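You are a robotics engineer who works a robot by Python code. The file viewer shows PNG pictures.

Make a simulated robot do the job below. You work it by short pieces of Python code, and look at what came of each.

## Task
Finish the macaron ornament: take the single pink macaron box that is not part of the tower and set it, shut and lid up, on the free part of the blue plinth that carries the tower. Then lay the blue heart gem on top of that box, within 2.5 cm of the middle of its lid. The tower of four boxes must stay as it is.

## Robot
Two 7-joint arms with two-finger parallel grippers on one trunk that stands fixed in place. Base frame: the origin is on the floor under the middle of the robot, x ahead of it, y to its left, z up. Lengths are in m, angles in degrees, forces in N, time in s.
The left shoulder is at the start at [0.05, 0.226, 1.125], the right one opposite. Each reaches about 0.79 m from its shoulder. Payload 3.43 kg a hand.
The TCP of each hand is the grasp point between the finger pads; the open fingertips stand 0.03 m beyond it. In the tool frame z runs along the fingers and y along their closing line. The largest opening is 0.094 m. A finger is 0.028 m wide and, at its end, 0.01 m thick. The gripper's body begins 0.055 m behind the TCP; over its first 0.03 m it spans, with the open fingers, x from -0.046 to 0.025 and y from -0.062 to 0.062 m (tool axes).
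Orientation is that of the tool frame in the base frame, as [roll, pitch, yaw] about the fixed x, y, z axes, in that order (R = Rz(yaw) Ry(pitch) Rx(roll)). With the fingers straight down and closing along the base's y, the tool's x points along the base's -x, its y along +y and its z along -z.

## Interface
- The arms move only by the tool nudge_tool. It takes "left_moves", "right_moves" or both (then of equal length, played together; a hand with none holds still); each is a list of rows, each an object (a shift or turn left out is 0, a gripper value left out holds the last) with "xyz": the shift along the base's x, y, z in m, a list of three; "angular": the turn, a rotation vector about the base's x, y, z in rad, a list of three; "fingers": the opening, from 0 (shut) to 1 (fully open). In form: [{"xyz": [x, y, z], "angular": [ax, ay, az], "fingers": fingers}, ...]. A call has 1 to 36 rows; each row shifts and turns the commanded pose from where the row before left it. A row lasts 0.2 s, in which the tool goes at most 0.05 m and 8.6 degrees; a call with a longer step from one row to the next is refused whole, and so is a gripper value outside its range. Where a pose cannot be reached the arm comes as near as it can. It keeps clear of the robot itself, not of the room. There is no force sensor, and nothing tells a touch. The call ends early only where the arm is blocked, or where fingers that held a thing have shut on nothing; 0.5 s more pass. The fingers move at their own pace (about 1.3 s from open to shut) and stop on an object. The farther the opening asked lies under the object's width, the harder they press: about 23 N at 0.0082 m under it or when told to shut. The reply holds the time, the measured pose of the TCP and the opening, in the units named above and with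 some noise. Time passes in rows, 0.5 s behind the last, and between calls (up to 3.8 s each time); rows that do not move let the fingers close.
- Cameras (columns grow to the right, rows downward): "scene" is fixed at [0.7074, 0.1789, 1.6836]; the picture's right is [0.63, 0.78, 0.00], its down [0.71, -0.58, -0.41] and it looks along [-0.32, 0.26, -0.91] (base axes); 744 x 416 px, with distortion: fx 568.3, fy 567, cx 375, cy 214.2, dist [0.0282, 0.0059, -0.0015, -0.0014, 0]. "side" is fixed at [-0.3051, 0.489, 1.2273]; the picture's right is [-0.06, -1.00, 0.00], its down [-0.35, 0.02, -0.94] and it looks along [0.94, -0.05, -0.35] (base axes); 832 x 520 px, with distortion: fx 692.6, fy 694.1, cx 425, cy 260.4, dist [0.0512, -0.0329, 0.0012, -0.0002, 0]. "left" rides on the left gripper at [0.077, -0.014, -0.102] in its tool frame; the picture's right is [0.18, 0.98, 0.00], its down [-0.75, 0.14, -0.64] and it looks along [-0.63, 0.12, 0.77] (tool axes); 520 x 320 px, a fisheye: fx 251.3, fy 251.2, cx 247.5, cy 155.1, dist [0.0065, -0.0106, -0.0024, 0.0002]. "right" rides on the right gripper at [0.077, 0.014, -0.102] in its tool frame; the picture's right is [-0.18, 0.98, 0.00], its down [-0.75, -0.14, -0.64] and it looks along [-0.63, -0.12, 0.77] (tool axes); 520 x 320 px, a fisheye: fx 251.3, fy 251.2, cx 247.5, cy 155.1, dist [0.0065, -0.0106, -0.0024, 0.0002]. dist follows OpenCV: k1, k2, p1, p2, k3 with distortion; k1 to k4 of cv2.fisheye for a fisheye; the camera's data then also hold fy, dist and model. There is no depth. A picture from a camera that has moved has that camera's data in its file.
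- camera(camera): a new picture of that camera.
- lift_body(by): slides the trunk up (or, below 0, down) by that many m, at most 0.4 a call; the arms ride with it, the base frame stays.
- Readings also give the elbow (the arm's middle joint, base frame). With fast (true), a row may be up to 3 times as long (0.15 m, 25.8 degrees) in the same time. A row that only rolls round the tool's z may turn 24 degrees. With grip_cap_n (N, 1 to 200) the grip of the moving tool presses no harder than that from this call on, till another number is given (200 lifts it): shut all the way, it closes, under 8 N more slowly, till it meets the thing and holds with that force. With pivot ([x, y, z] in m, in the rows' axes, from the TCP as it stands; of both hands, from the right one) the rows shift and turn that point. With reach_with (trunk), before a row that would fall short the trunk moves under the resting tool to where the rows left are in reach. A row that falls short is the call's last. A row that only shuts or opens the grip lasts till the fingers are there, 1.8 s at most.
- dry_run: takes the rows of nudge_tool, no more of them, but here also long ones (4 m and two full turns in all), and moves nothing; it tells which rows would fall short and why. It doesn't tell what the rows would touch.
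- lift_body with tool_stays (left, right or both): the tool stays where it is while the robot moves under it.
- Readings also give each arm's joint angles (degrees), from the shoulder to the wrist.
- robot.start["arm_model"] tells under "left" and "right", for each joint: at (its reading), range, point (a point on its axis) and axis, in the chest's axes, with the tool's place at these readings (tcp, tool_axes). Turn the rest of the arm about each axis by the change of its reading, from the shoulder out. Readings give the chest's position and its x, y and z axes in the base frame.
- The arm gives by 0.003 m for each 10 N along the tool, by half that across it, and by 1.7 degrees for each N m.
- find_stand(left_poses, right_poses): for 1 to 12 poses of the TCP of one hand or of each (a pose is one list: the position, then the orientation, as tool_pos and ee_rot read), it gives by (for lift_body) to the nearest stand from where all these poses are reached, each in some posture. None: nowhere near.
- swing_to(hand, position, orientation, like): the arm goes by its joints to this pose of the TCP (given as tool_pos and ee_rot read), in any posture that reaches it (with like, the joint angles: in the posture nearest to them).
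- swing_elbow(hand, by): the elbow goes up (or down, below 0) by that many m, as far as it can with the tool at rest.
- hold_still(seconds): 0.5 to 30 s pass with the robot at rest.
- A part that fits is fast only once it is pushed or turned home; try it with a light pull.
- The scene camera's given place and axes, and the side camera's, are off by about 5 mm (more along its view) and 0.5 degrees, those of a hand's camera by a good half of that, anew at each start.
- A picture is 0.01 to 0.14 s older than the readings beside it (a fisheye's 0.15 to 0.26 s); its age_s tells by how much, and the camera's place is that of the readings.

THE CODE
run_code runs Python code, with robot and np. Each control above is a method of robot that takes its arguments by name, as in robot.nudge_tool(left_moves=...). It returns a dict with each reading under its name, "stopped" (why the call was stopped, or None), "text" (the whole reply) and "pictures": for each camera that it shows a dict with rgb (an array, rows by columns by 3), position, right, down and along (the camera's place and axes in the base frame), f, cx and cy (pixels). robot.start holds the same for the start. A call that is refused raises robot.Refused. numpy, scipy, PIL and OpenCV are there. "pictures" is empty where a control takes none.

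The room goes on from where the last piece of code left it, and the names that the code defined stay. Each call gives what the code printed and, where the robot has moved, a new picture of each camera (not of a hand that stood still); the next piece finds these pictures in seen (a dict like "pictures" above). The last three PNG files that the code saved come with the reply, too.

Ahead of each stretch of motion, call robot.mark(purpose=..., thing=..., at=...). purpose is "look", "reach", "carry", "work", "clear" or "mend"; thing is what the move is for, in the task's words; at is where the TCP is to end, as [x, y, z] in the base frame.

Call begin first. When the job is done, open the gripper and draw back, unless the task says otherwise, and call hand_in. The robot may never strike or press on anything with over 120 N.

Request:
begin()

```text
The code runs in /workdir/runs/start0.
t: 0.0
left_tool_pos: [0.3792, 0.4048, 1.0742]
left_ee_rot: [-180.0, 0.0, -180.0]
left_opening: 0.0938
left_joint angles: [-10.4, 119.1, 16.0, 103.9, 118.6, -86.9, 19.9]
left_elbow: [0.0969, 0.4875, 1.2685]
right_tool_pos: [0.4051, 0.0492, 0.9666]
right_ee_rot: [179.9, -0.1, 179.9]
right_opening: 0.0941
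right_joint angles: [103.2, 5.8, -99.2, 89.8, -76.7, 82.3, -97.9]
right_elbow: [0.3461, -0.2362, 1.1898]
trunk travel left (down, up): [-0.152, 0.115]
chest position: [0.0009, -0.0002, 1.1258]
chest axes: [[1.0, -0.0002, 0.0], [0.0002, 1.0, 0.0], [0.0, 0.0, 1.0]]
at 0 s; pictures: scene, right, left, side
```

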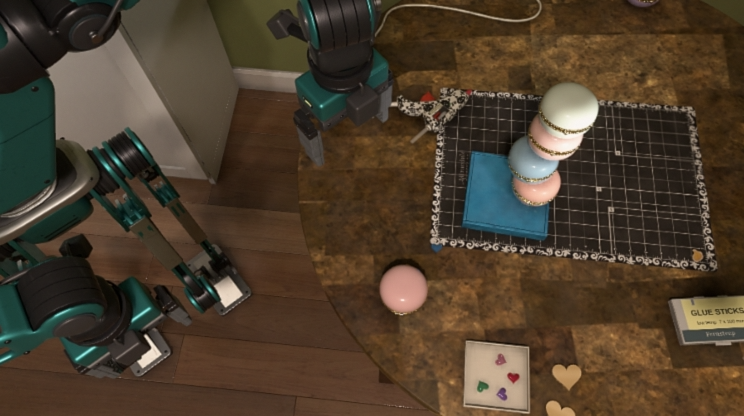

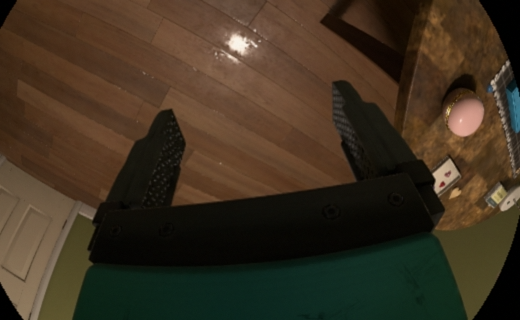

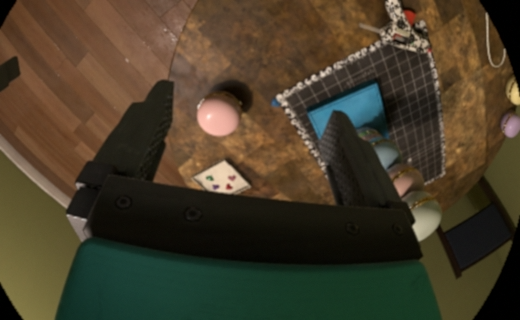

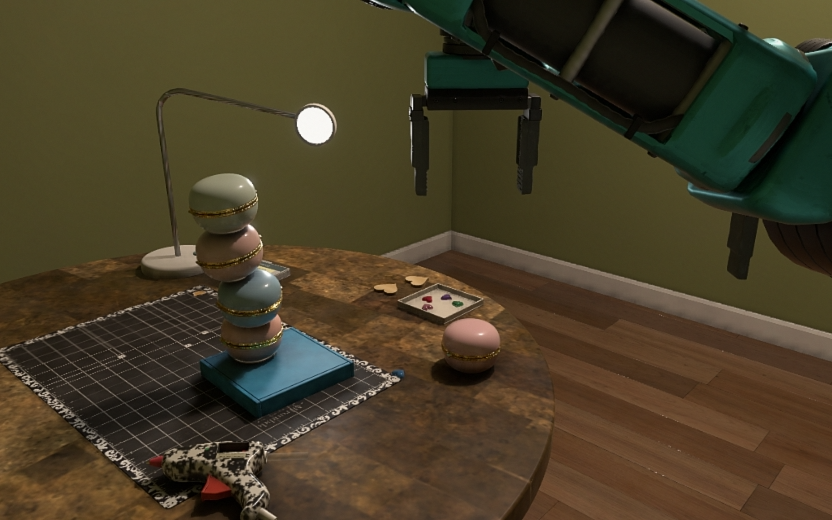

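```python
import cv2, numpy as np
from PIL import Image
S=robot.start
print(S.keys())
P=S['pictures']
for k,v in P.items():
    print(k,{a:(b if a!='rgb' else b.shape) for a,b in v.items()})
def crop(p,x0,y0,x1,y1,s,name,grid=10):
    im=cv2.resize(p['rgb'][y0:y1,x0:x1],None,fx=s,fy=s,interpolation=cv2.INTER_CUBIC).copy()
    if grid:
        for x in range((x0//grid+1)*grid,x1,grid):
            X=int((x-x0+.5)*s); cv2.line(im,(X,0),(X,6),(255,255,0),1)
            if x%(2*grid)==0: cv2.putText(im,str(x),(X-12,18),0,.35,(255,255,0),1)
        for y in range((y0//grid+1)*grid,y1,grid):
            Y=int((y-y0+.5)*s); cv2.line(im,(0,Y),(6,Y),(255,255,0),1)
            if y%(2*grid)==0: cv2.putText(im,str(y),(8,Y+4),0,.35,(255,255,0),1)
    Image.fromarray(im).save(name)
crop(P['scene'],370,70,620,330,4,'a.png')
crop(P['side'],180,160,520,430,4,'b.png')
crop(P['left'],180,60,450,240,4,'c.png')
print(S['arm_model'])
```

```text
dict_keys(['stopped', 'text', 't', 'left_tool_pos', 'left_ee_rot', 'left_opening', 'left_joint angles', 'left_elbow', 'right_tool_pos', 'right_ee_rot', 'right_opening', 'right_joint angles', 'right_elbow', 'trunk travel left (down, up)', 'chest position', 'chest axes', 'pictures', 'arm_model'])
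scene {'position': array([0.7074, 0.1789, 1.6836]), 'right': array([0.631 , 0.7758, 0.    ]), 'down': array([ 0.7077, -0.5757, -0.4095]), 'along': array([-0.3177,  0.2584, -0.9123]), 'f': 568.3, 'cx': 375.0, 'cy': 214.2, 'fy': 567.0, 'dist': array([ 0.0282,  0.0059, -0.0015, -0.0014,  0.    ]), 'model': 'radial', 'age_s': 0.041, 'rgb': (416, 744, 3)}
right {'position': array([0.3275, 0.0649, 1.0664]), 'right': array([0.185 , 0.9827, 0.0015]), 'down': array([ 0.7541, -0.143 ,  0.641 ]), 'along': array([ 0.6302, -0.1175, -0.7675]), 'f': 251.3, 'cx': 247.5, 'cy': 155.1, 'fy': 251.2, 'dist': array([ 0.0065, -0.0106, -0.0024,  0.0002]), 'model': 'fisheye', 'age_s': 0.219, 'rgb': (320, 520, 3)}
left {'position': array([0.3014, 0.39  , 1.1757]), 'right': array([-1.819e-01,  9.833e-01,  1.000e-04]), 'down': array([0.754 , 0.1395, 0.6419]), 'along': array([ 0.6312,  0.1169, -0.7668]), 'f': 251.3, 'cx': 247.5, 'cy': 155.1, 'fy': 251.2, 'dist': array([ 0.0065, -0.0106, -0.0024,  0.0002]), 'model': 'fisheye', 'age_s': 0.226, 'rgb': (320, 520, 3)}
side {'position': array([-0.3051,  0.489 ,  1.2273]), 'right': array([-0.0564, -0.9984,  0.    ]), 'down': array([-0.3478,  0.0197, -0.9373]), 'along': array([ 0.9359, -0.0529, -0.3484]), 'f': 692.6, 'cx': 425.0, 'cy': 260.4, 'fy': 694.1, 'dist': array([ 0.0512, -0.0329,  0.0012, -0.0002,  0.    ]), 'model': 'radial', 'age_s': 0.02, 'rgb': (520, 832, 3)}
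{'left': {'at': [-10.42, 119.05, 15.95, 103.93, 118.64, -86.87, 19.89], 'range': [[-66.0, 170.0], [-23.0, 147.0], [-147.0, 147.0], [2.0, 144.0], [-164.0, 164.0], [-115.0, 115.0], [-172.0, 172.0]], 'point': [[0.05, 0.1612, 0.0], [0.05, 0.2256, 0.0], [0.058, 0.3053, 0.0435], [0.0965, 0.4885, 0.1463], [0.1913, 0.4729, 0.1508], [0.379, 0.4049, 0.1399], [0.379, 0.4049, 0.0849]], 'axis': [[0.0, -1.0, 0.0], [0.9835, 0.0, -0.1809], [-0.0878, -0.8742, -0.4776], [0.1183, 0.4669, -0.8764], [-0.9389, 0.3399, 0.0544], [-0.3405, -0.9403, -0.0001], [-0.0002, 0.0, 1.0]], 'slides': [False, False, False, False, False, False, False], 'tcp': [0.379, 0.4049, -0.0501], 'tool_axes': [[-1.0, 0.0003, -0.0002], [0.0003, 1.0, 0.0], [0.0002, 0.0, -1.0]]}, 'right': {'at': [103.18, 5.76, -99.23, 89.75, -76.74, 82.34, -97.9], 'range': [[-66.0, 170.0], [-23.0, 147.0], [-147.0, 147.0], [2.0, 144.0], [-164.0, 164.0], [-115.0, 115.0], [-172.0, 172.0]], 'point': [[0.05, -0.1612, 0.0], [0.05, -0.2256, 0.0], [0.1383, -0.2348, 0.0207], [0.347, -0.2365, 0.0663], [0.3792, -0.1462, 0.0583], [0.4067, 0.05, 0.0318], [0.4067, 0.0501, -0.0232]], 'axis': [[0.0, -1.0, 0.0], [0.2281, 0.0, -0.9736], [0.9687, -0.1003, 0.2269], [-0.2095, 0.1596, 0.9647], [0.1372, 0.9816, -0.1326], [-0.9904, 0.1384, -0.0001], [0.0002, 0.0006, -1.0]], 'slides': [False, False, False, False, False, False, False], 'tcp': [0.4067, 0.0502, -0.1582], 'tool_axes': [[-1.0, 0.0009, -0.0002], [0.0009, 1.0, 0.0006], [0.0002, 0.0006, -1.0]]}}
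at 0 s; pictures: a.png, b.png, c.png
```

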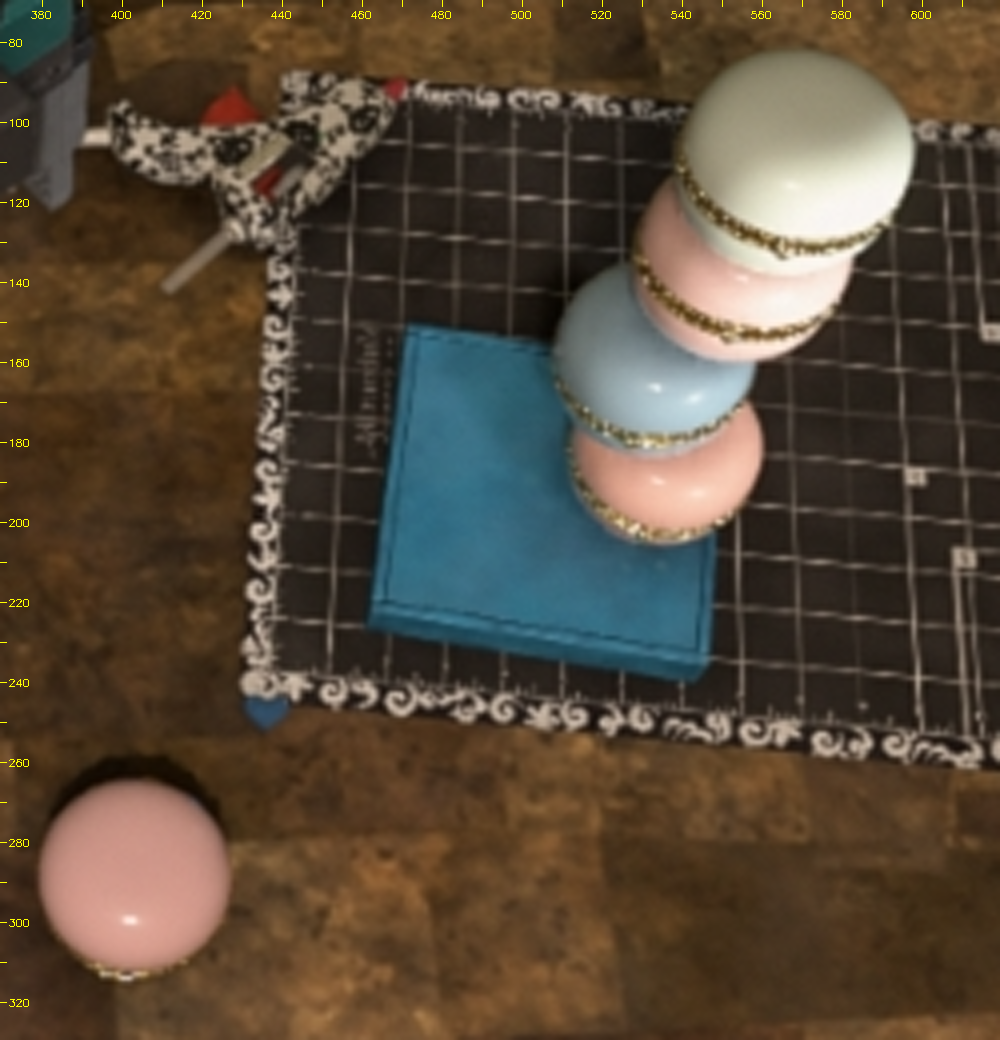

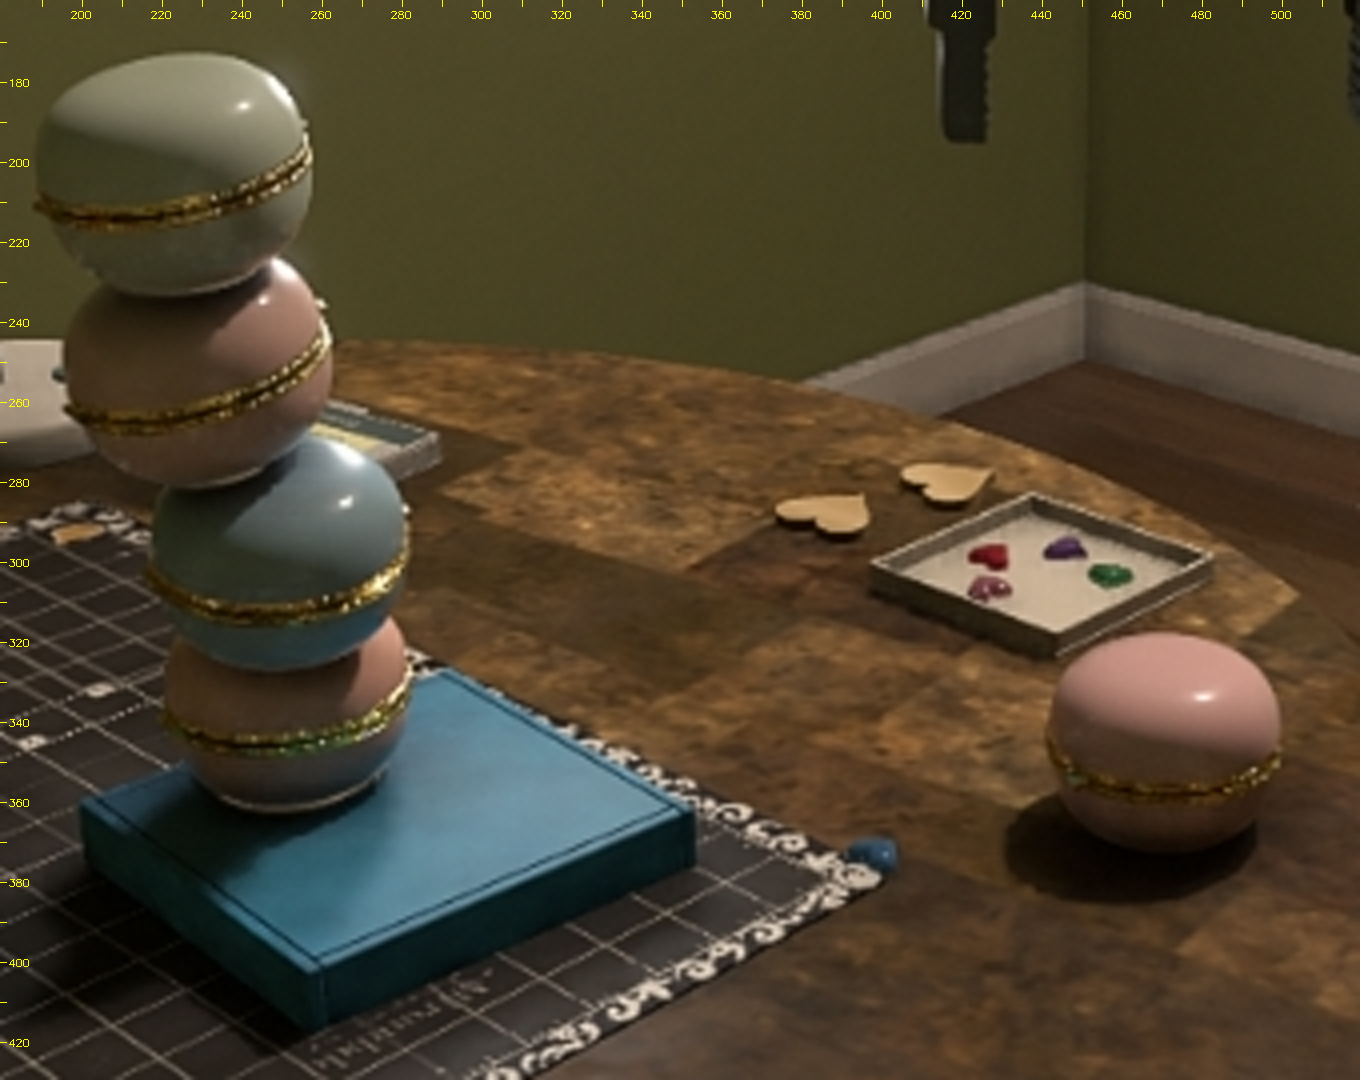

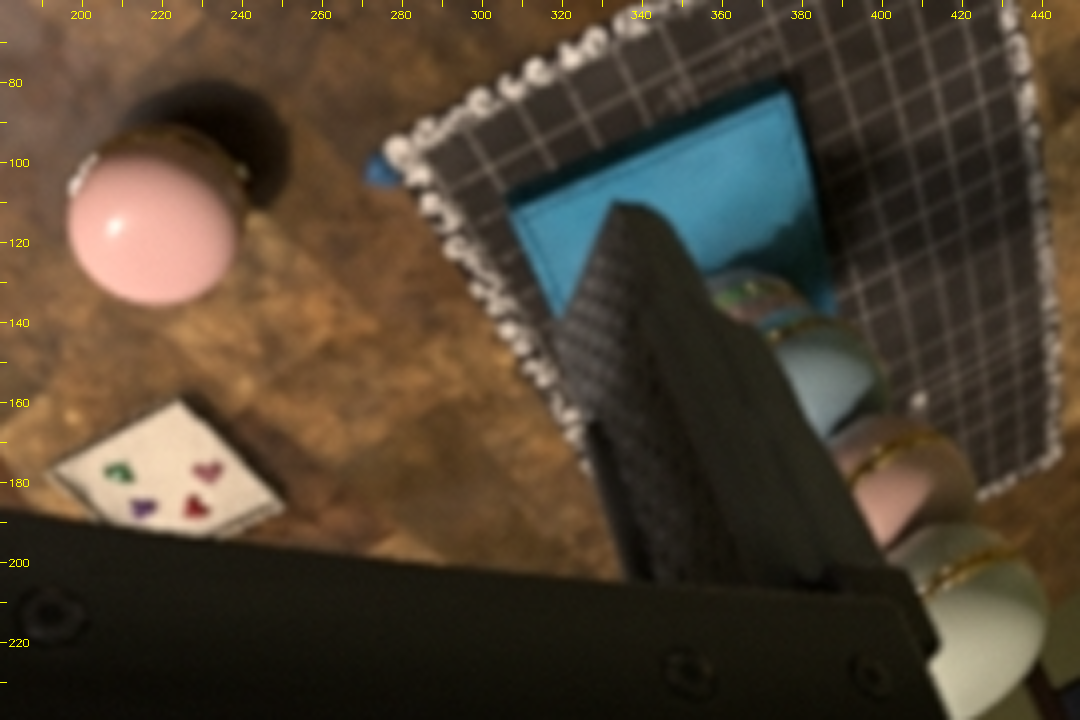

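```python
def Kof(p): return np.array([[p['f'],0,p['cx']],[0,p['fy'],p['cy']],[0,0,1.]])
def Rof(p): return np.array([p['right'],p['down'],p['along']]).T
def ray(p,u,v):
    pt=np.array([[[u,v]]],float)
    if p['model']=='fisheye': n=cv2.fisheye.undistortPoints(pt,Kof(p),np.array(p['dist']).reshape(4,1))[0,0]
    else: n=cv2.undistortPoints(pt,Kof(p),np.array(p['dist']))[0,0]
    d=Rof(p)@np.array([n[0],n[1],1]); return np.array(p['position']),d/np.linalg.norm(d)
def proj(p,X):
    X=np.atleast_2d(X); c=(X-p['position'])@Rof(p)
    if p['model']=='fisheye': r=cv2.fisheye.projectPoints(c.reshape(-1,1,3),np.zeros(3),np.zeros(3),Kof(p),np.array(p['dist']).reshape(4,1))[0]
    else: r=cv2.projectPoints(c.reshape(-1,1,3),np.zeros(3),np.zeros(3),Kof(p),np.array(p['dist']))[0]
    return r.reshape(-1,2)
def tri(obs):
    A=np.zeros((3,3));b=np.zeros(3);rs=[ray(p,*uv) for p,uv in obs]
    for o,d in rs:
        M=np.eye(3)-np.outer(d,d);A+=M;b+=M@o
    X=np.linalg.solve(A,b)
    return X.round(4),[round(float(np.linalg.norm(np.cross(X-o,d))),4) for o,d in rs]
def onz(p,uv,z):
    o,d=ray(p,*uv); return o+d*(z-o[2])/d[2]
sc,sd,lf,rt=P['scene'],P['side'],P['left'],P['right']
print('pl A',tri([(sc,(471.5,150.5)),(sd,(259,401)),(lf,(376.5,81.5))]))
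print('pl B',tri([(sc,(462,221.5)),(sd,(353,361.5)),(lf,(307,112))]))
print('pl C',tri([(sc,(547,235)),(sd,(291.5,326.5))]))
print('pl D',tri([(lf,(389,138)),(sd,(200,361))]))
print('gem',tri([(sc,(436,247)),(sd,(398,373)),(lf,(275,102))]))
print('box',tri([(sc,(403.3,288.5)),(sd,(471,345)),(lf,(219,113))]))
print('red',tri([(sc,(513.5,378)),(sd,(427,298.5)),(lf,(228.5,186))]))
print('green',tri([(sc,(483,386)),(sd,(457,303)),(lf,(209.5,177.5))]))
for nm,a,b in [('t1',(536,183),(251.5,335)),('t2',(533,159),(249.5,297)),('t3',(555,133),(229,251.5)),('t4',(568.5,109.5),(223.5,203))]:
    print(nm,tri([(sc,a),(sd,b)]))
crop(sc,415,225,460,265,20,'a.png',5)
crop(sd,375,355,420,395,20,'b.png',5)
crop(rt,430,60,520,160,10,'c.png',5)
```

```text
pl A (array([0.4092, 0.6439, 0.7915]), [0.0028, 0.0014, 0.0015])
pl B (array([0.5009, 0.5375, 0.7891]), [0.0017, 0.0001, 0.0016])
pl C (array([0.6101, 0.6316, 0.79  ]), [0.0017, 0.0017])
pl D (array([0.5206, 0.7376, 0.7859]), [0.0, 0.0])
gem (array([0.5031, 0.4792, 0.769 ]), [0.001, 0.0002, 0.0009])
box (array([0.5291, 0.3813, 0.7944]), [0.0016, 0.0018, 0.0003])
red (array([0.7418, 0.4267, 0.7691]), [0.002, 0.0015, 0.0028])
green (array([0.7204, 0.38  , 0.77  ]), [0.0032, 0.0013, 0.0028])
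t1 (array([0.534 , 0.6731, 0.816 ]), [0.0021, 0.0021])
t2 (array([0.5128, 0.6658, 0.879 ]), [0.0012, 0.0012])
t3 (array([0.5166, 0.6868, 0.9394]), [0.002, 0.002])
t4 (array([0.5174, 0.6876, 1.0013]), [0.0022, 0.0022])
at 0 s; pictures: a.png, b.png, c.png
```

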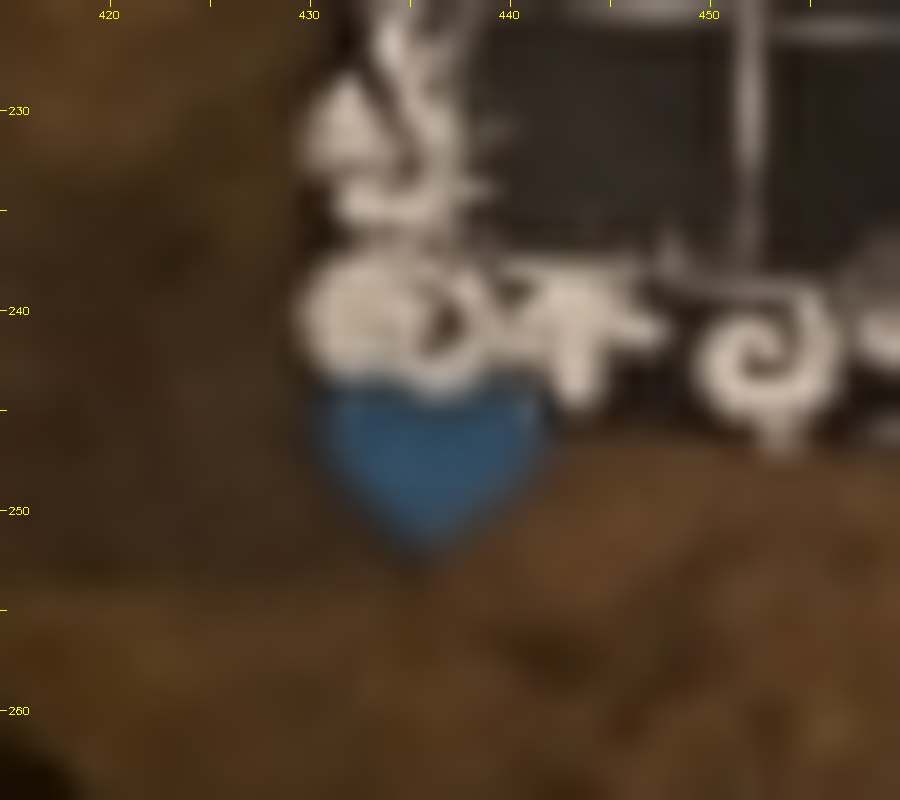

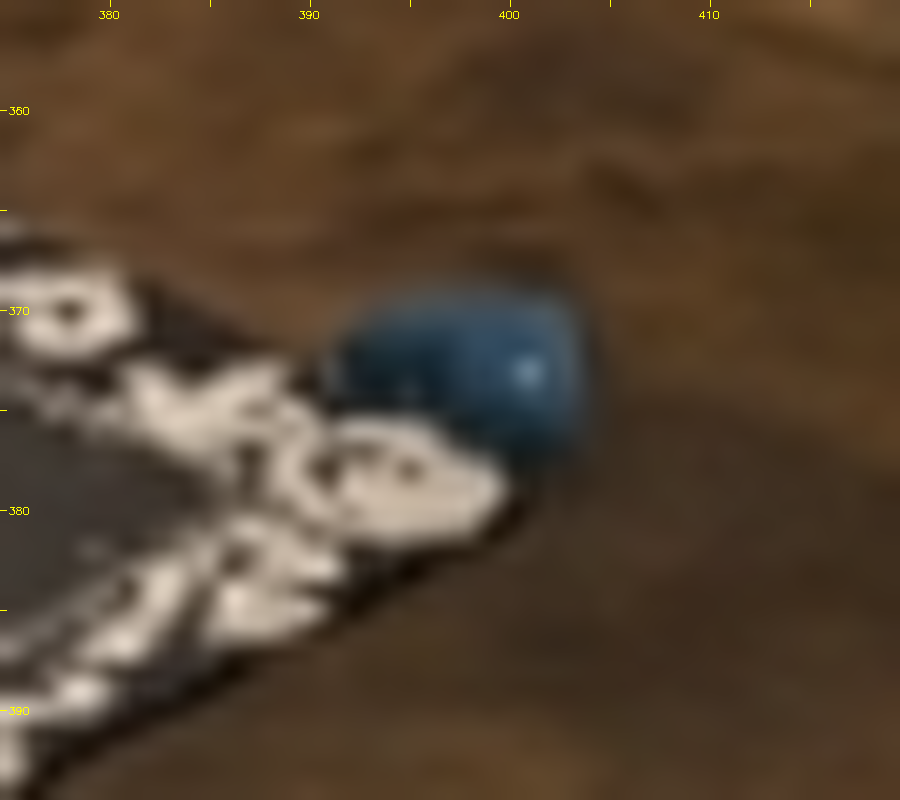

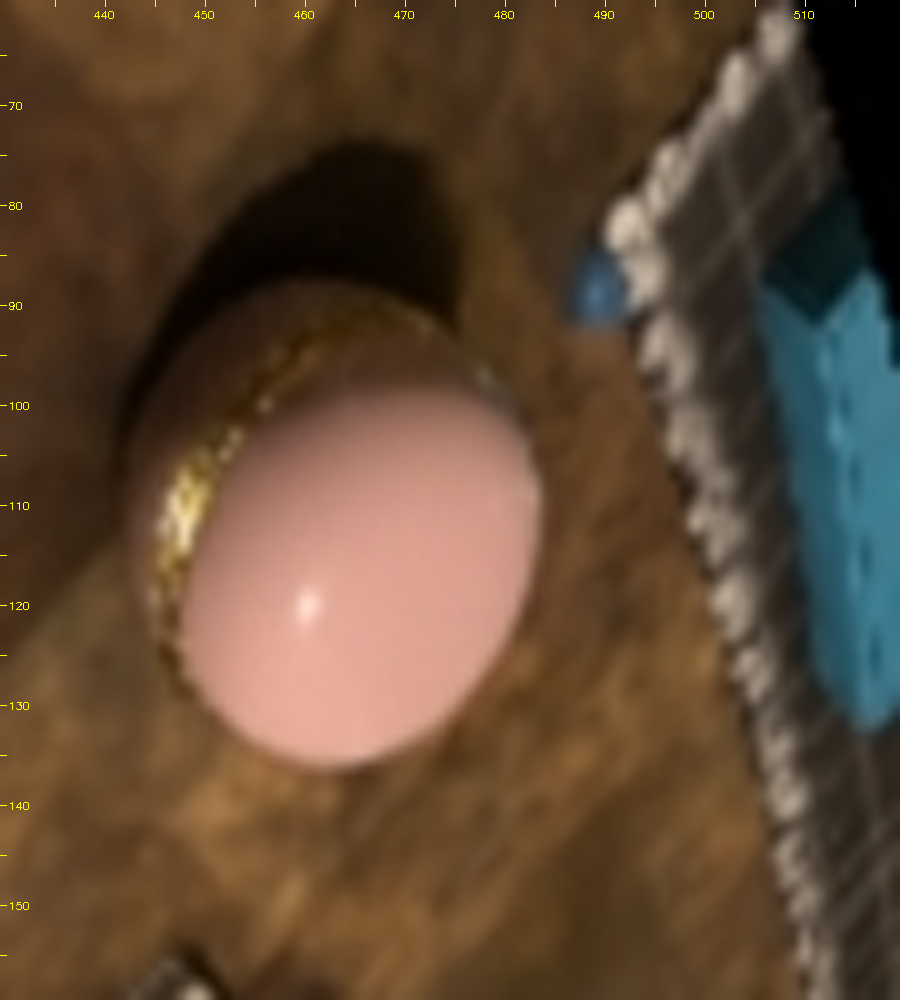

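```python
from scipy.spatial.transform import Rotation as Rot
def avg(cam,n=6):
    ps=[robot.camera(camera=cam) for _ in range(n)]
    p=dict(ps[-1]['pictures'][cam]); p['rgb']=np.mean([q['pictures'][cam]['rgb'] for q in ps],0).round().astype(np.uint8)
    for k in ['position','right','down','along']: p[k]=np.mean([q['pictures'][cam][k] for q in ps],0)
    return p,ps[-1]
sc0,r=avg('scene'); sd0,_=avg('side'); lf0,_=avg('left'); rt0,_=avg('right')
print(r['text'])
print(lf0['position'],lf0['along'])
def Rtool(r,h='left'): return Rot.from_euler('xyz',r[h+'_ee_rot'],degrees=True).as_matrix()
def over(p,box,s,name,polys=[],pts=[],grid=10):
    x0,y0,x1,y1=box; crop(p,x0,y0,x1,y1,s,name,grid); im=np.array(Image.open(name))
    for L in polys:
        uv=(proj(p,np.array(L))-[x0-.5,y0-.5])*s
        cv2.polylines(im,[uv.round().astype(np.int32)],False,(0,255,0),1,cv2.LINE_AA)
    for X in pts:
        uv=(proj(p,np.array(X))[0]-[x0-.5,y0-.5])*s
        cv2.drawMarker(im,tuple(int(a) for a in uv.round()),(255,0,0),0,10,1)
    Image.fromarray(im).save(name)
def fingers(T,R,op):
    L=[]
    for s in (-1,1):
        q=[[-.014,s*op/2,.03],[.014,s*op/2,.03],[.014,s*(op/2+.01),.03],[-.014,s*(op/2+.01),.03],[-.014,s*op/2,.03],[-.014,s*op/2,-.03],[.014,s*op/2,-.03],[.014,s*op/2,.03]]
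        L.append(np.array(T)+np.array(q)@R.T)
    return L
def bright(p,g=.55):
    q=dict(p); q['rgb']=(255*(p['rgb']/255.)**g).astype(np.uint8); return q
F=fingers(S['left_tool_pos'],Rtool(S),.094)
over(bright(sc0),(280,60,410,180),7,'a.png',F)
over(bright(sd0),(395,40,555,210),6,'b.png',F)
over(bright(lf0),(60,50,420,240),3,'c.png',F)
```

```text
taken
[0.3014 0.39   1.1757] [ 0.6312  0.1169 -0.7668]
at 0 s; pictures: a.png, b.png, c.png
```

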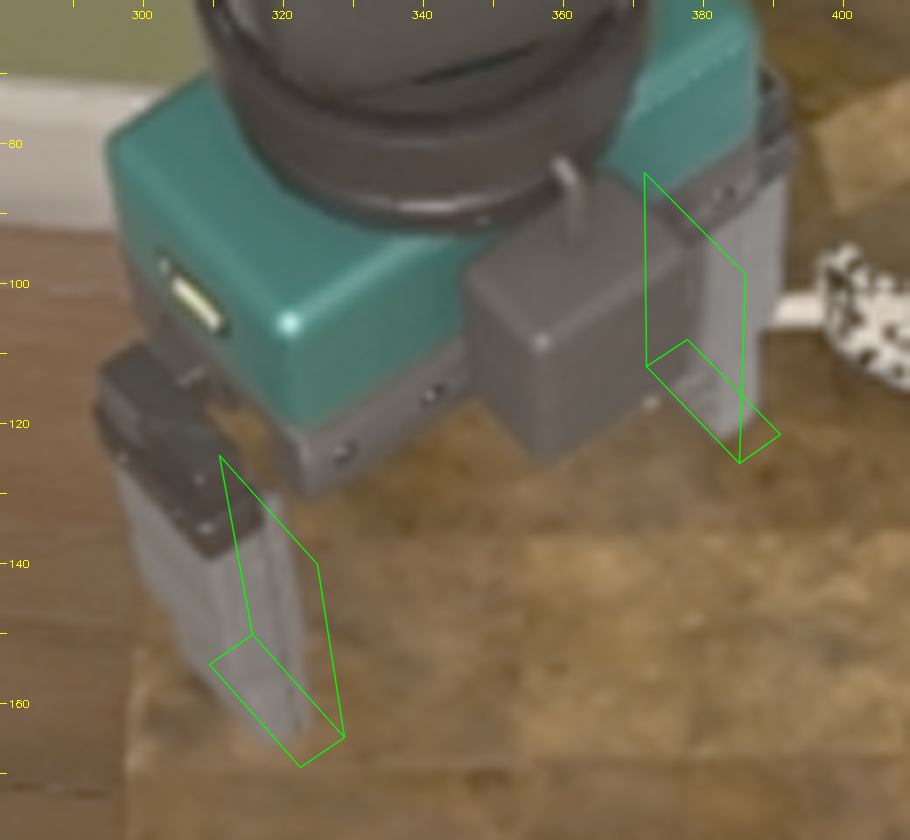

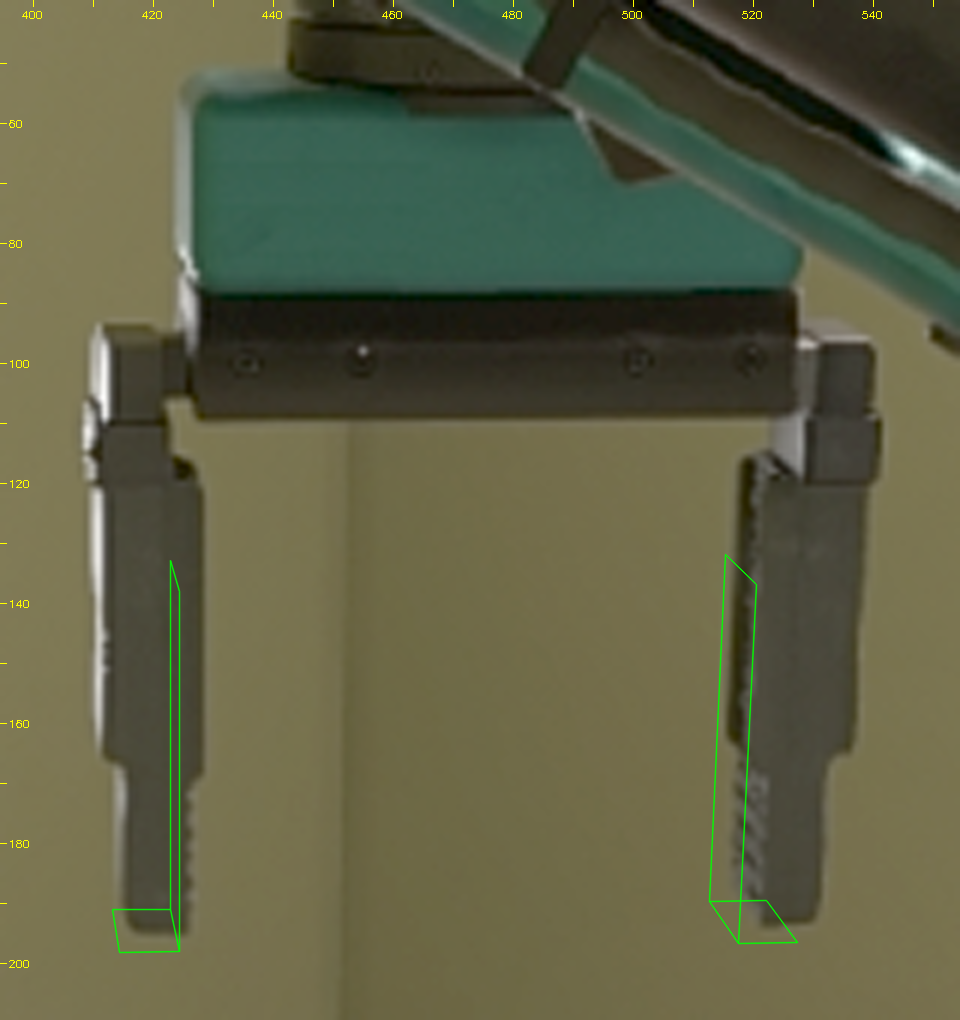

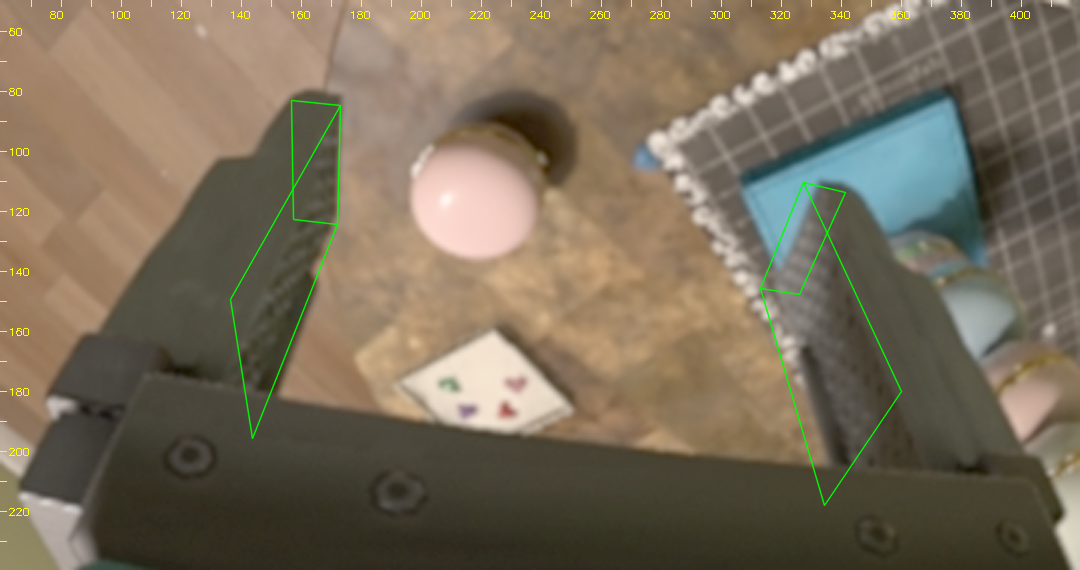

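```python
def circ(c,r,n=60):
    a=np.linspace(0,2*np.pi,n); return np.array(c)+np.c_[r*np.cos(a),r*np.sin(a),0*a]
c=[.5291,.3813,.7944]
over(bright(sd0,.7),(430,305,515,390),11,'a.png',[circ(c,.039)],[c],5)
over(bright(sc0,.7),(368,250,440,325),12,'b.png',[circ(c,.039)],[c],5)
over(bright(sd0,.7),(190,290,370,425),7,'c.png',[],[],5)
```

```text
at 0 s; pictures: a.png, b.png, c.png
```

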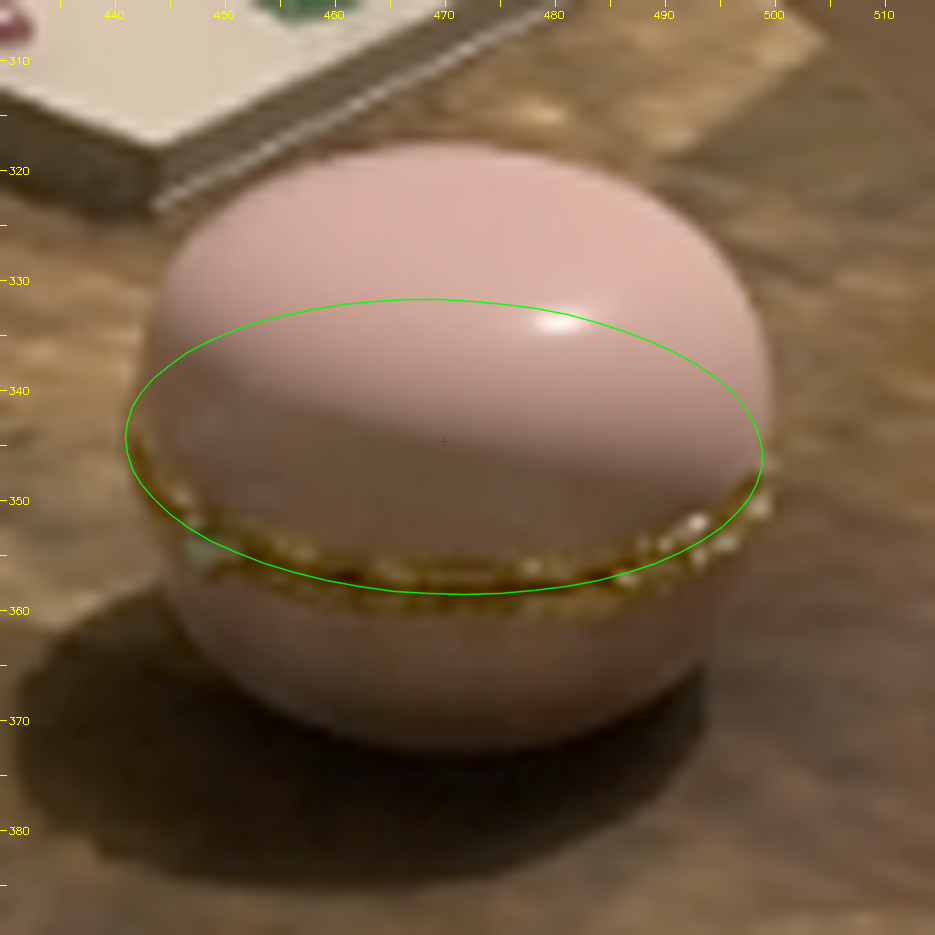

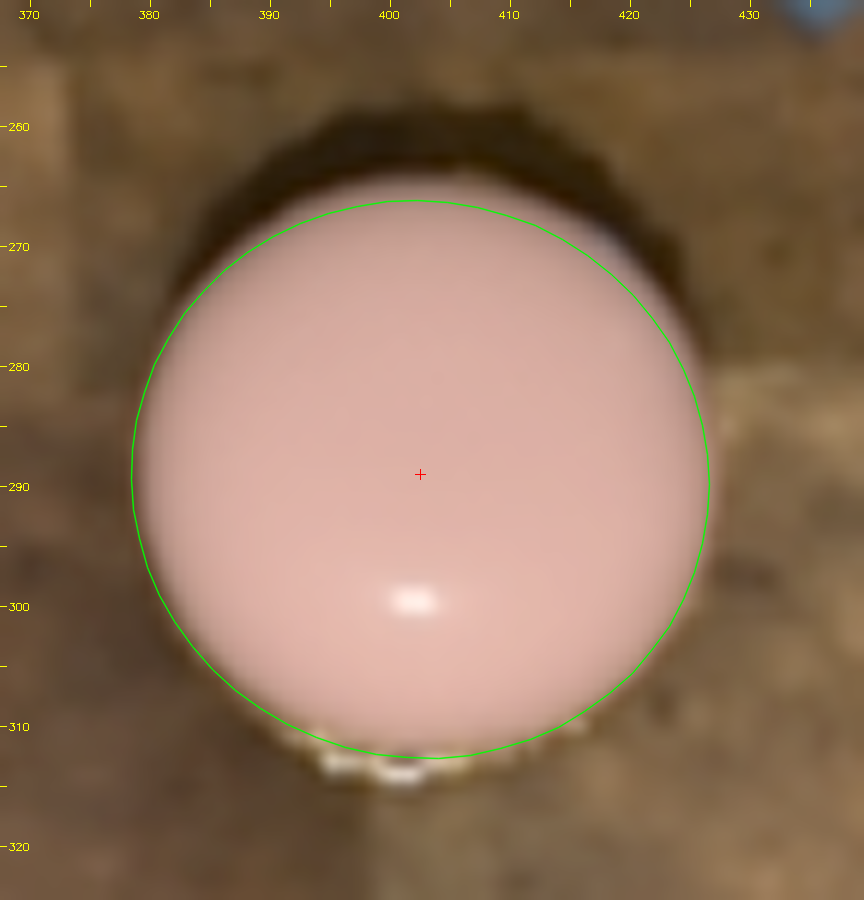

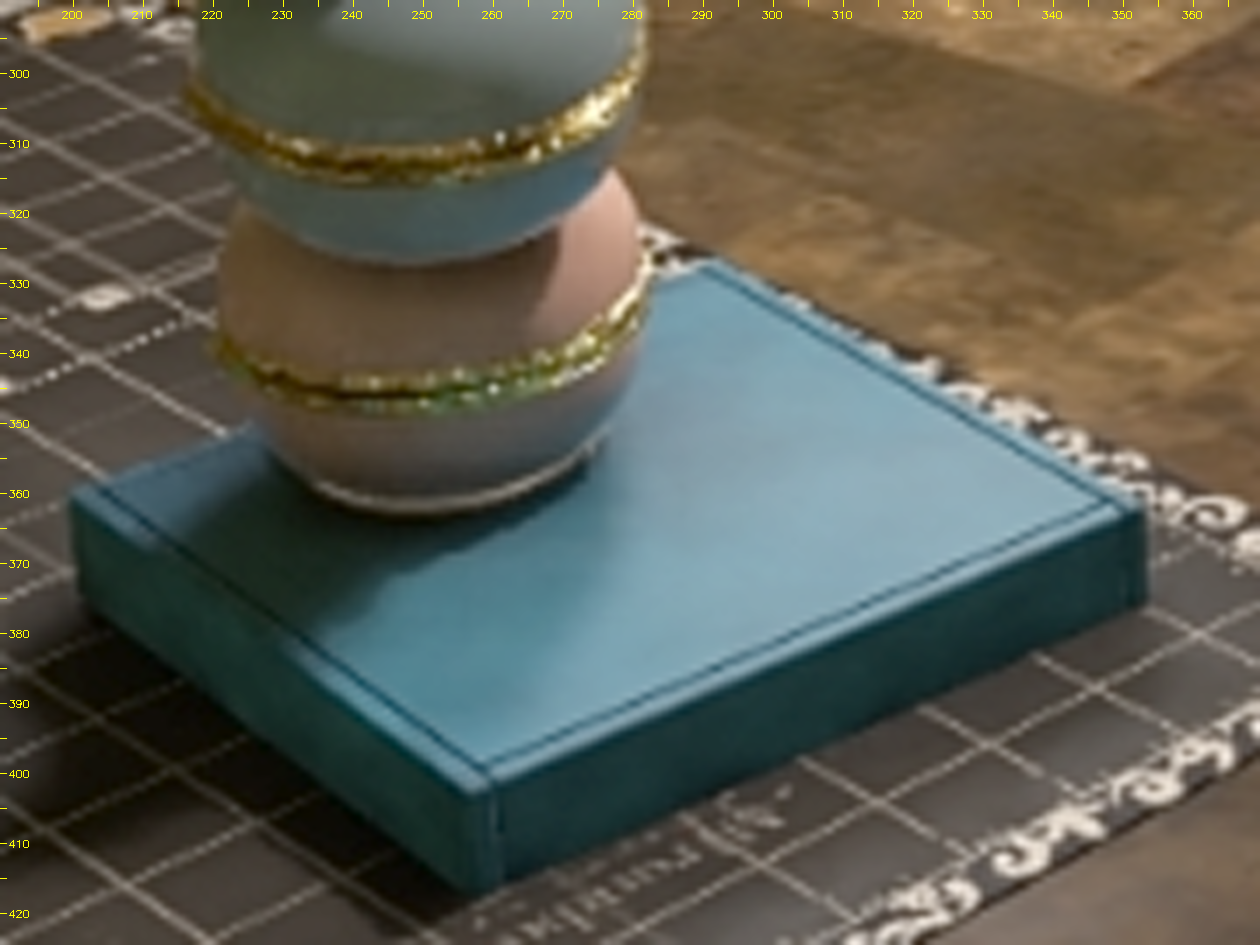

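```python
R0=np.diag([-1.,1,-1])
def Rg(phi,th): return (Rot.from_euler('z',phi,degrees=True)*Rot.from_euler('y',-th,degrees=True)).as_matrix()@R0
def longrows(p,R,ws):
    rows=[]
    for q,Q in ws:
        rows.append({'xyz':(np.array(q)-p).tolist(),'angular':Rot.from_matrix(Q@R.T).as_rotvec().tolist()}); p,R=np.array(q),Q
    return rows
boxc=np.array([.5291,.3813,.795]); tgt=np.array([.503,.584,.820])
Rp=Rg(50,32); Rq=Rg(70,32)
ws=[(boxc-.085*Rp[:,2],Rp),(boxc-.012*Rp[:,2],Rp),(boxc-.012*Rp[:,2]+[0,0,.05],Rp),(tgt-.012*Rq[:,2]+[0,0,.01],Rq),(tgt-.012*Rq[:,2],Rq),(tgt-.09*Rq[:,2],Rq),([.503,.475,.80],Rg(131,10)),([.503,.475,.90],Rg(110,12)),([.503,.578,.885],Rg(85,15))]
d=robot.dry_run(left_moves=longrows(np.array(S['left_tool_pos']),Rtool(S),ws)); print(d['text'])
for n in (1,2,5,7):
    d=robot.dry_run(left_moves=longrows(np.array(S['left_tool_pos']),Rtool(S),ws[:n])); print(n,{k:v for k,v in d.items()})
print(onz(sd0,(175,266),.78))
```

```text
left hand would fall short: row 2, 7, 8 (row 2: joint 1, 2 at its end (1 is at the shoulder); short by 0.018 m and 0.0 degrees; another posture of the arm reaches the last pose; with reach_with the robot looks for a place from which the rows are in reach)
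1 {'stopped': None, 'text': 'every row is in reach', 'every row is in reach': '', 'pictures': {}}
2 {'stopped': None, 'text': 'left hand would fall short: row 2 (row 2: joint 1, 2 at its end (1 is at the shoulder); short by 0.018 m and 0.0 degrees; another posture of the arm reaches the last pose; with reach_with the robot looks for a place from which the rows are in reach)', 'left hand would fall short': 'row 2 (row 2: joint 1, 2 at its end (1 is at the shoulder); short by 0.018 m and 0.0 degrees; another posture of the arm reaches the last pose; with reach_with the robot looks for a place from which the rows are in reach)', 'pictures': {}}
5 {'stopped': None, 'text': 'left hand would fall short: row 2 (row 2: joint 1, 2 at its end (1 is at the shoulder); short by 0.018 m and 0.0 degrees; another posture of the arm reaches the last pose; with reach_with the robot looks for a place from which the rows are in reach)', 'left hand would fall short': 'row 2 (row 2: joint 1, 2 at its end (1 is at the shoulder); short by 0.018 m and 0.0 degrees; another posture of the arm reaches the last pose; with reach_with the robot looks for a place from which the rows are in reach)', 'pictures': {}}
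7 {'stopped': None, 'text': 'left hand would fall short: row 2, 7 (row 2: joint 1, 2 at its end (1 is at the shoulder); short by 0.018 m and 0.0 degrees; another posture of the arm reaches the last pose; with reach_with the robot looks for a place from which the rows are in reach)', 'left hand would fall short': 'row 2, 7 (row 2: joint 1, 2 at its end (1 is at the shoulder); short by 0.018 m and 0.0 degrees; another posture of the arm reaches the last pose; with reach_with the robot looks for a place from which the rows are in reach)', 'pictures': {}}
[0.89357328 0.87295316 0.78      ]
at 0 s; pictures: scene, side
```

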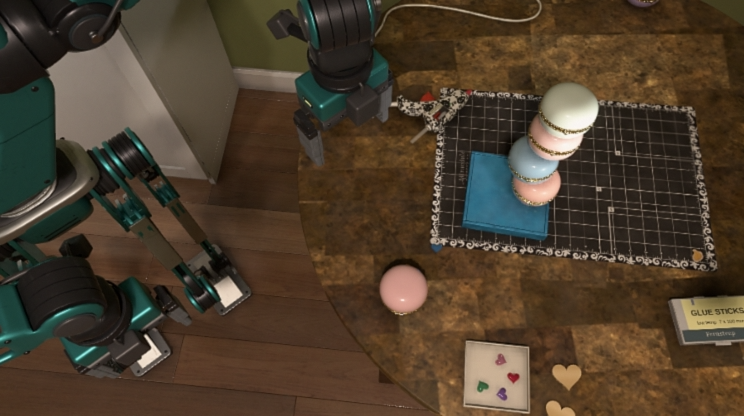

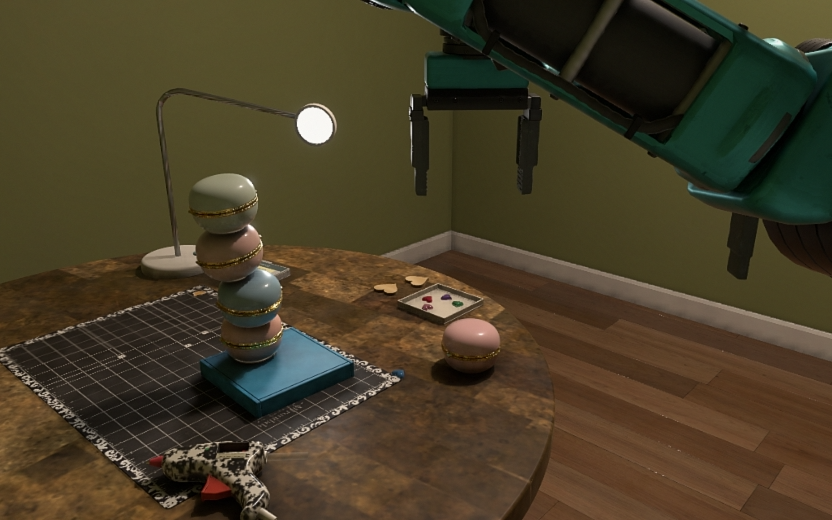

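```python
for dz in (.04,.07,.10,.13):
    d=robot.dry_run(left_moves=longrows(np.array(S['left_tool_pos'])-[0,0,dz],Rtool(S),ws)); print(dz,d['text'])
AM=S['arm_model']['left']
def fk(q,chest):
    R=np.eye(3);t=np.zeros(3);pts=[]
    for i in range(7):
        a=np.array(AM['axis'][i]);p=np.array(AM['point'][i]); pts.append(R@p+t+chest)
        Q=Rot.from_rotvec(a/np.linalg.norm(a)*np.radians(q[i]-AM['at'][i])).as_matrix()
        t=t+R@(p-Q@p);R=R@Q
    return R@np.array(AM['tcp'])+t+chest,R@np.array(AM['tool_axes']).T,np.array(pts)
from scipy.optimize import least_squares
rg=np.array(AM['range'])
def ik(p,Q,q0,chest):
    def f(q):
        a,B,_=fk(q,chest); m=np.minimum(q-rg[:,0],rg[:,1]-q)
        return np.r_[(a-p)*1000,Rot.from_matrix(B@Q.T).as_rotvec()*300,(q-q0)*.002,np.maximum(0,25-m)*.02]
    s=least_squares(f,q0,bounds=(rg[:,0],rg[:,1])); return s.x,np.linalg.norm(s.fun[:6])
for dz in (.07,.10,.13):
    q=np.array(AM['at']); ch=np.array([0,0,1.125-dz]); print(dz)
    for p,Q in ws:
        q,e=ik(np.array(p),Q,q,ch); print(q.round(0),round(e,1),fk(q,ch)[2][3].round(2))
```

```text
0.04 left hand would fall short: row 7 (row 7: joint 1, 2 at its end (1 is at the shoulder); short by 0.006 m and 3.0 degrees; another posture of the arm reaches the last pose; with reach_with the robot looks for a place from which the rows are in reach)
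0.07 every row is in reach
0.1 every row is in reach
0.13 every row is in reach
0.07
[-53. 135.  35. 107.  74. -66. 111.] 0.0 [0.24 0.43 1.17]
[-62. 138.  30.  97.  71. -55. 111.] 0.0 [0.26 0.42 1.15]
[-56. 135.  33.  99.  75. -61. 105.] 0.0 [0.24 0.43 1.17]
[-54. 128.  16.  77.  87. -52.  93.] 0.0 [0.21 0.46 1.15]
[-55. 128.  15.  77.  87. -50.  94.] 0.0 [0.22 0.46 1.15]
[-43. 123.  20.  88.  82. -65.  95.] 0.0 [0.18 0.48 1.17]
[-66. 139.  22.  64. 127. -64. 132.] 0.0 [0.27 0.42 1.13]
[-54. 133.  30.  70. 114. -77. 117.] 0.0 [0.23 0.44 1.17]
[-56. 130.  21.  58. 117. -67.  78.] 0.0 [0.23 0.45 1.15]
0.1
[-50. 133.  38. 107.  77. -70. 107.] 0.0 [0.23 0.44 1.15]
[-58. 136.  32.  98.  73. -59. 108.] 0.0 [0.25 0.43 1.13]
[-53. 134.  35.  99.  77. -65. 102.] 0.0 [0.23 0.44 1.14]
[-49. 126.  18.  78.  87. -56.  90.] 0.0 [0.2  0.47 1.13]
[-51. 127.  17.  78.  87. -54.  91.] 0.0 [0.21 0.47 1.13]
[-40. 122.  23.  88.  83. -69.  92.] 0.0 [0.17 0.48 1.14]
[-63. 136.  26.  65. 123. -69. 133.] 0.0 [0.26 0.43 1.11]
[-52. 132.  33.  69. 113. -82. 116.] 0.0 [0.23 0.44 1.14]
[-53. 130.  24.  57. 115. -71.  77.] 0.0 [0.22 0.45 1.13]
0.13
[-48. 132.  41. 107.  79. -74. 103.] 0.0 [0.22 0.44 1.13]
[-55. 135.  34.  99.  76. -62. 104.] 0.0 [0.24 0.43 1.11]
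[-50. 132.  38.  99.  80. -69.  98.] 0.0 [0.22 0.44 1.12]
[-46. 125.  20.  78.  87. -61.  87.] 0.0 [0.19 0.47 1.11]
[-47. 125.  19.  78.  87. -59.  88.] 0.0 [0.19 0.47 1.1 ]
[-37. 122.  25.  87.  84. -73.  89.] 0.0 [0.17 0.48 1.12]
[-59. 135.  27.  65. 121. -73. 134.] 0.0 [0.25 0.43 1.09]
[-50. 132.  36.  67. 112. -86. 115.] 0.0 [0.22 0.44 1.12]
[-51. 129.  27.  56. 113. -76.  76.] 0.0 [0.22 0.45 1.11]
at 0 s; pictures: scene, side
```

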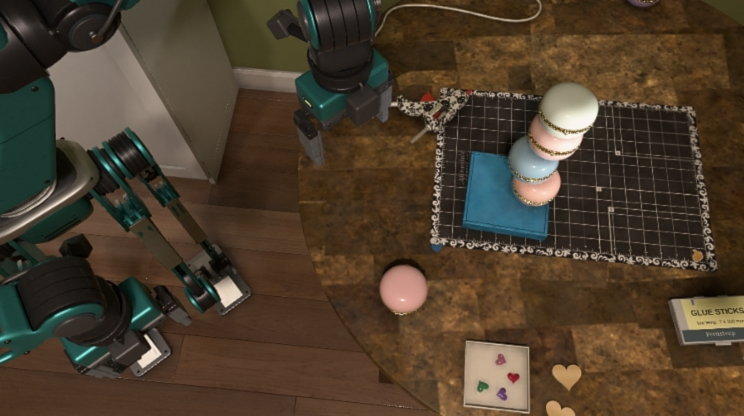

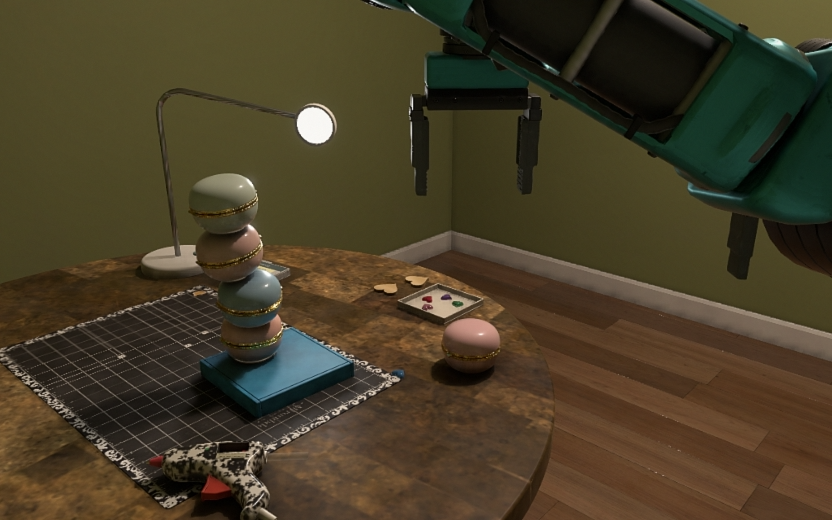

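```python
from scipy.interpolate import CubicSpline, PchipInterpolator
from scipy.spatial.transform import Slerp
def ease(t): return t*t*(3-2*t)
def bez(C,t):
    C=[np.array(c,float) for c in C]
    while len(C)>1: C=[a*(1-t)+b*t for a,b in zip(C[:-1],C[1:])]
    return C[0]
def path(C,Ra,Rb,n,f=None,rspan=(0,1)):
    rv=Rot.from_matrix(Rb@Ra.T).as_rotvec(); rows=[];poses=[]
    pp=np.array(C[0],float);sp=0
    for i in range(1,n+1):
        t=ease(i/n); p=bez(C,t); s=ease(np.clip((i/n-rspan[0])/(rspan[1]-rspan[0]),0,1))
        row={'xyz':(p-pp).tolist(),'angular':(rv*(s-sp)).tolist()}
        if f is not None: row['fingers']=float(f(i/n) if callable(f) else f)
        rows.append(row);poses.append((p,Rot.from_rotvec(rv*s).as_matrix()@Ra));pp=p;sp=s
    return rows,poses
def pos(r): return np.array(r['left_tool_pos'])
views={'start':(lf0,sc0,sd0,S)}
def snap(name,r):
    views[name]=(avg('left',4)[0],avg('scene',4)[0],avg('side',4)[0],r); return views[name]
pre=boxc-.088*Rp[:,2]
robot.mark(purpose='reach',thing='single pink macaron box',at=pre.tolist())
r=robot.lift_body(by=-.11); print(r['text'])
rows,_=path([pos(r),pre-.05*Rp[:,2],pre],Rtool(r),Rp,12)
d=robot.dry_run(left_moves=rows); print(d['text'])
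if 'every row' in d['text']:
    r=robot.nudge_tool(left_moves=rows); print(r['text'])
    v=snap('pre',r)
    over(bright(v[0],.7),(60,0,460,240),3,'a.png',[circ(boxc,.039)],[boxc])
```

```text
t: 1.9
left_tool_pos: [0.3784, 0.4054, 0.9652]
left_ee_rot: [-180.0, 0.1, -180.0]
left_opening: 0.0938
left_joint angles: [-10.4, 119.1, 16.1, 103.8, 118.7, -87.0, 19.9]
left_elbow: [0.0952, 0.4907, 1.1617]
right_tool_pos: [0.406, 0.0499, 0.857]
right_ee_rot: [179.8, -0.1, 179.9]
right_opening: 0.0941
right_joint angles: [103.4, 5.8, -99.2, 89.8, -76.6, 82.3, -97.9]
right_elbow: [0.3485, -0.2359, 1.0794]
trunk travel left (down, up): [-0.042, 0.225]
chest position: [0.0006, -0.0001, 1.0147]
chest axes: [[1.0, 0.0, 0.0], [0.0, 1.0, 0.0], [0.0, 0.0, 1.0]]
every row is in reach
t: 4.7
left_tool_pos: [0.5001, 0.3449, 0.8686]
left_ee_rot: [179.7, 31.7, -130.1]
left_opening: 0.0938
left_joint angles: [-45.5, 136.9, 32.6, 106.8, 81.5, -66.6, 106.3]
left_elbow: [0.2266, 0.4257, 1.165]
right_tool_pos: [0.406, 0.05, 0.8566]
right_ee_rot: [179.9, -0.1, 179.9]
right_opening: 0.0941
right_joint angles: [103.3, 5.8, -99.3, 89.8, -76.7, 82.3, -97.9]
right_elbow: [0.3497, -0.2378, 1.08]
left joints allow a turn about the tool's z of: [280.0, -60.0]
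trunk travel left (down, up): [-0.042, 0.225]
chest position: [0.0014, 0.0002, 1.0131]
chest axes: [[1.0, 0.0, 0.0001], [0.0, 1.0, 0.0], [-0.0001, 0.0, 1.0]]
at 5 s; pictures: scene, right, left, side, a.png
```

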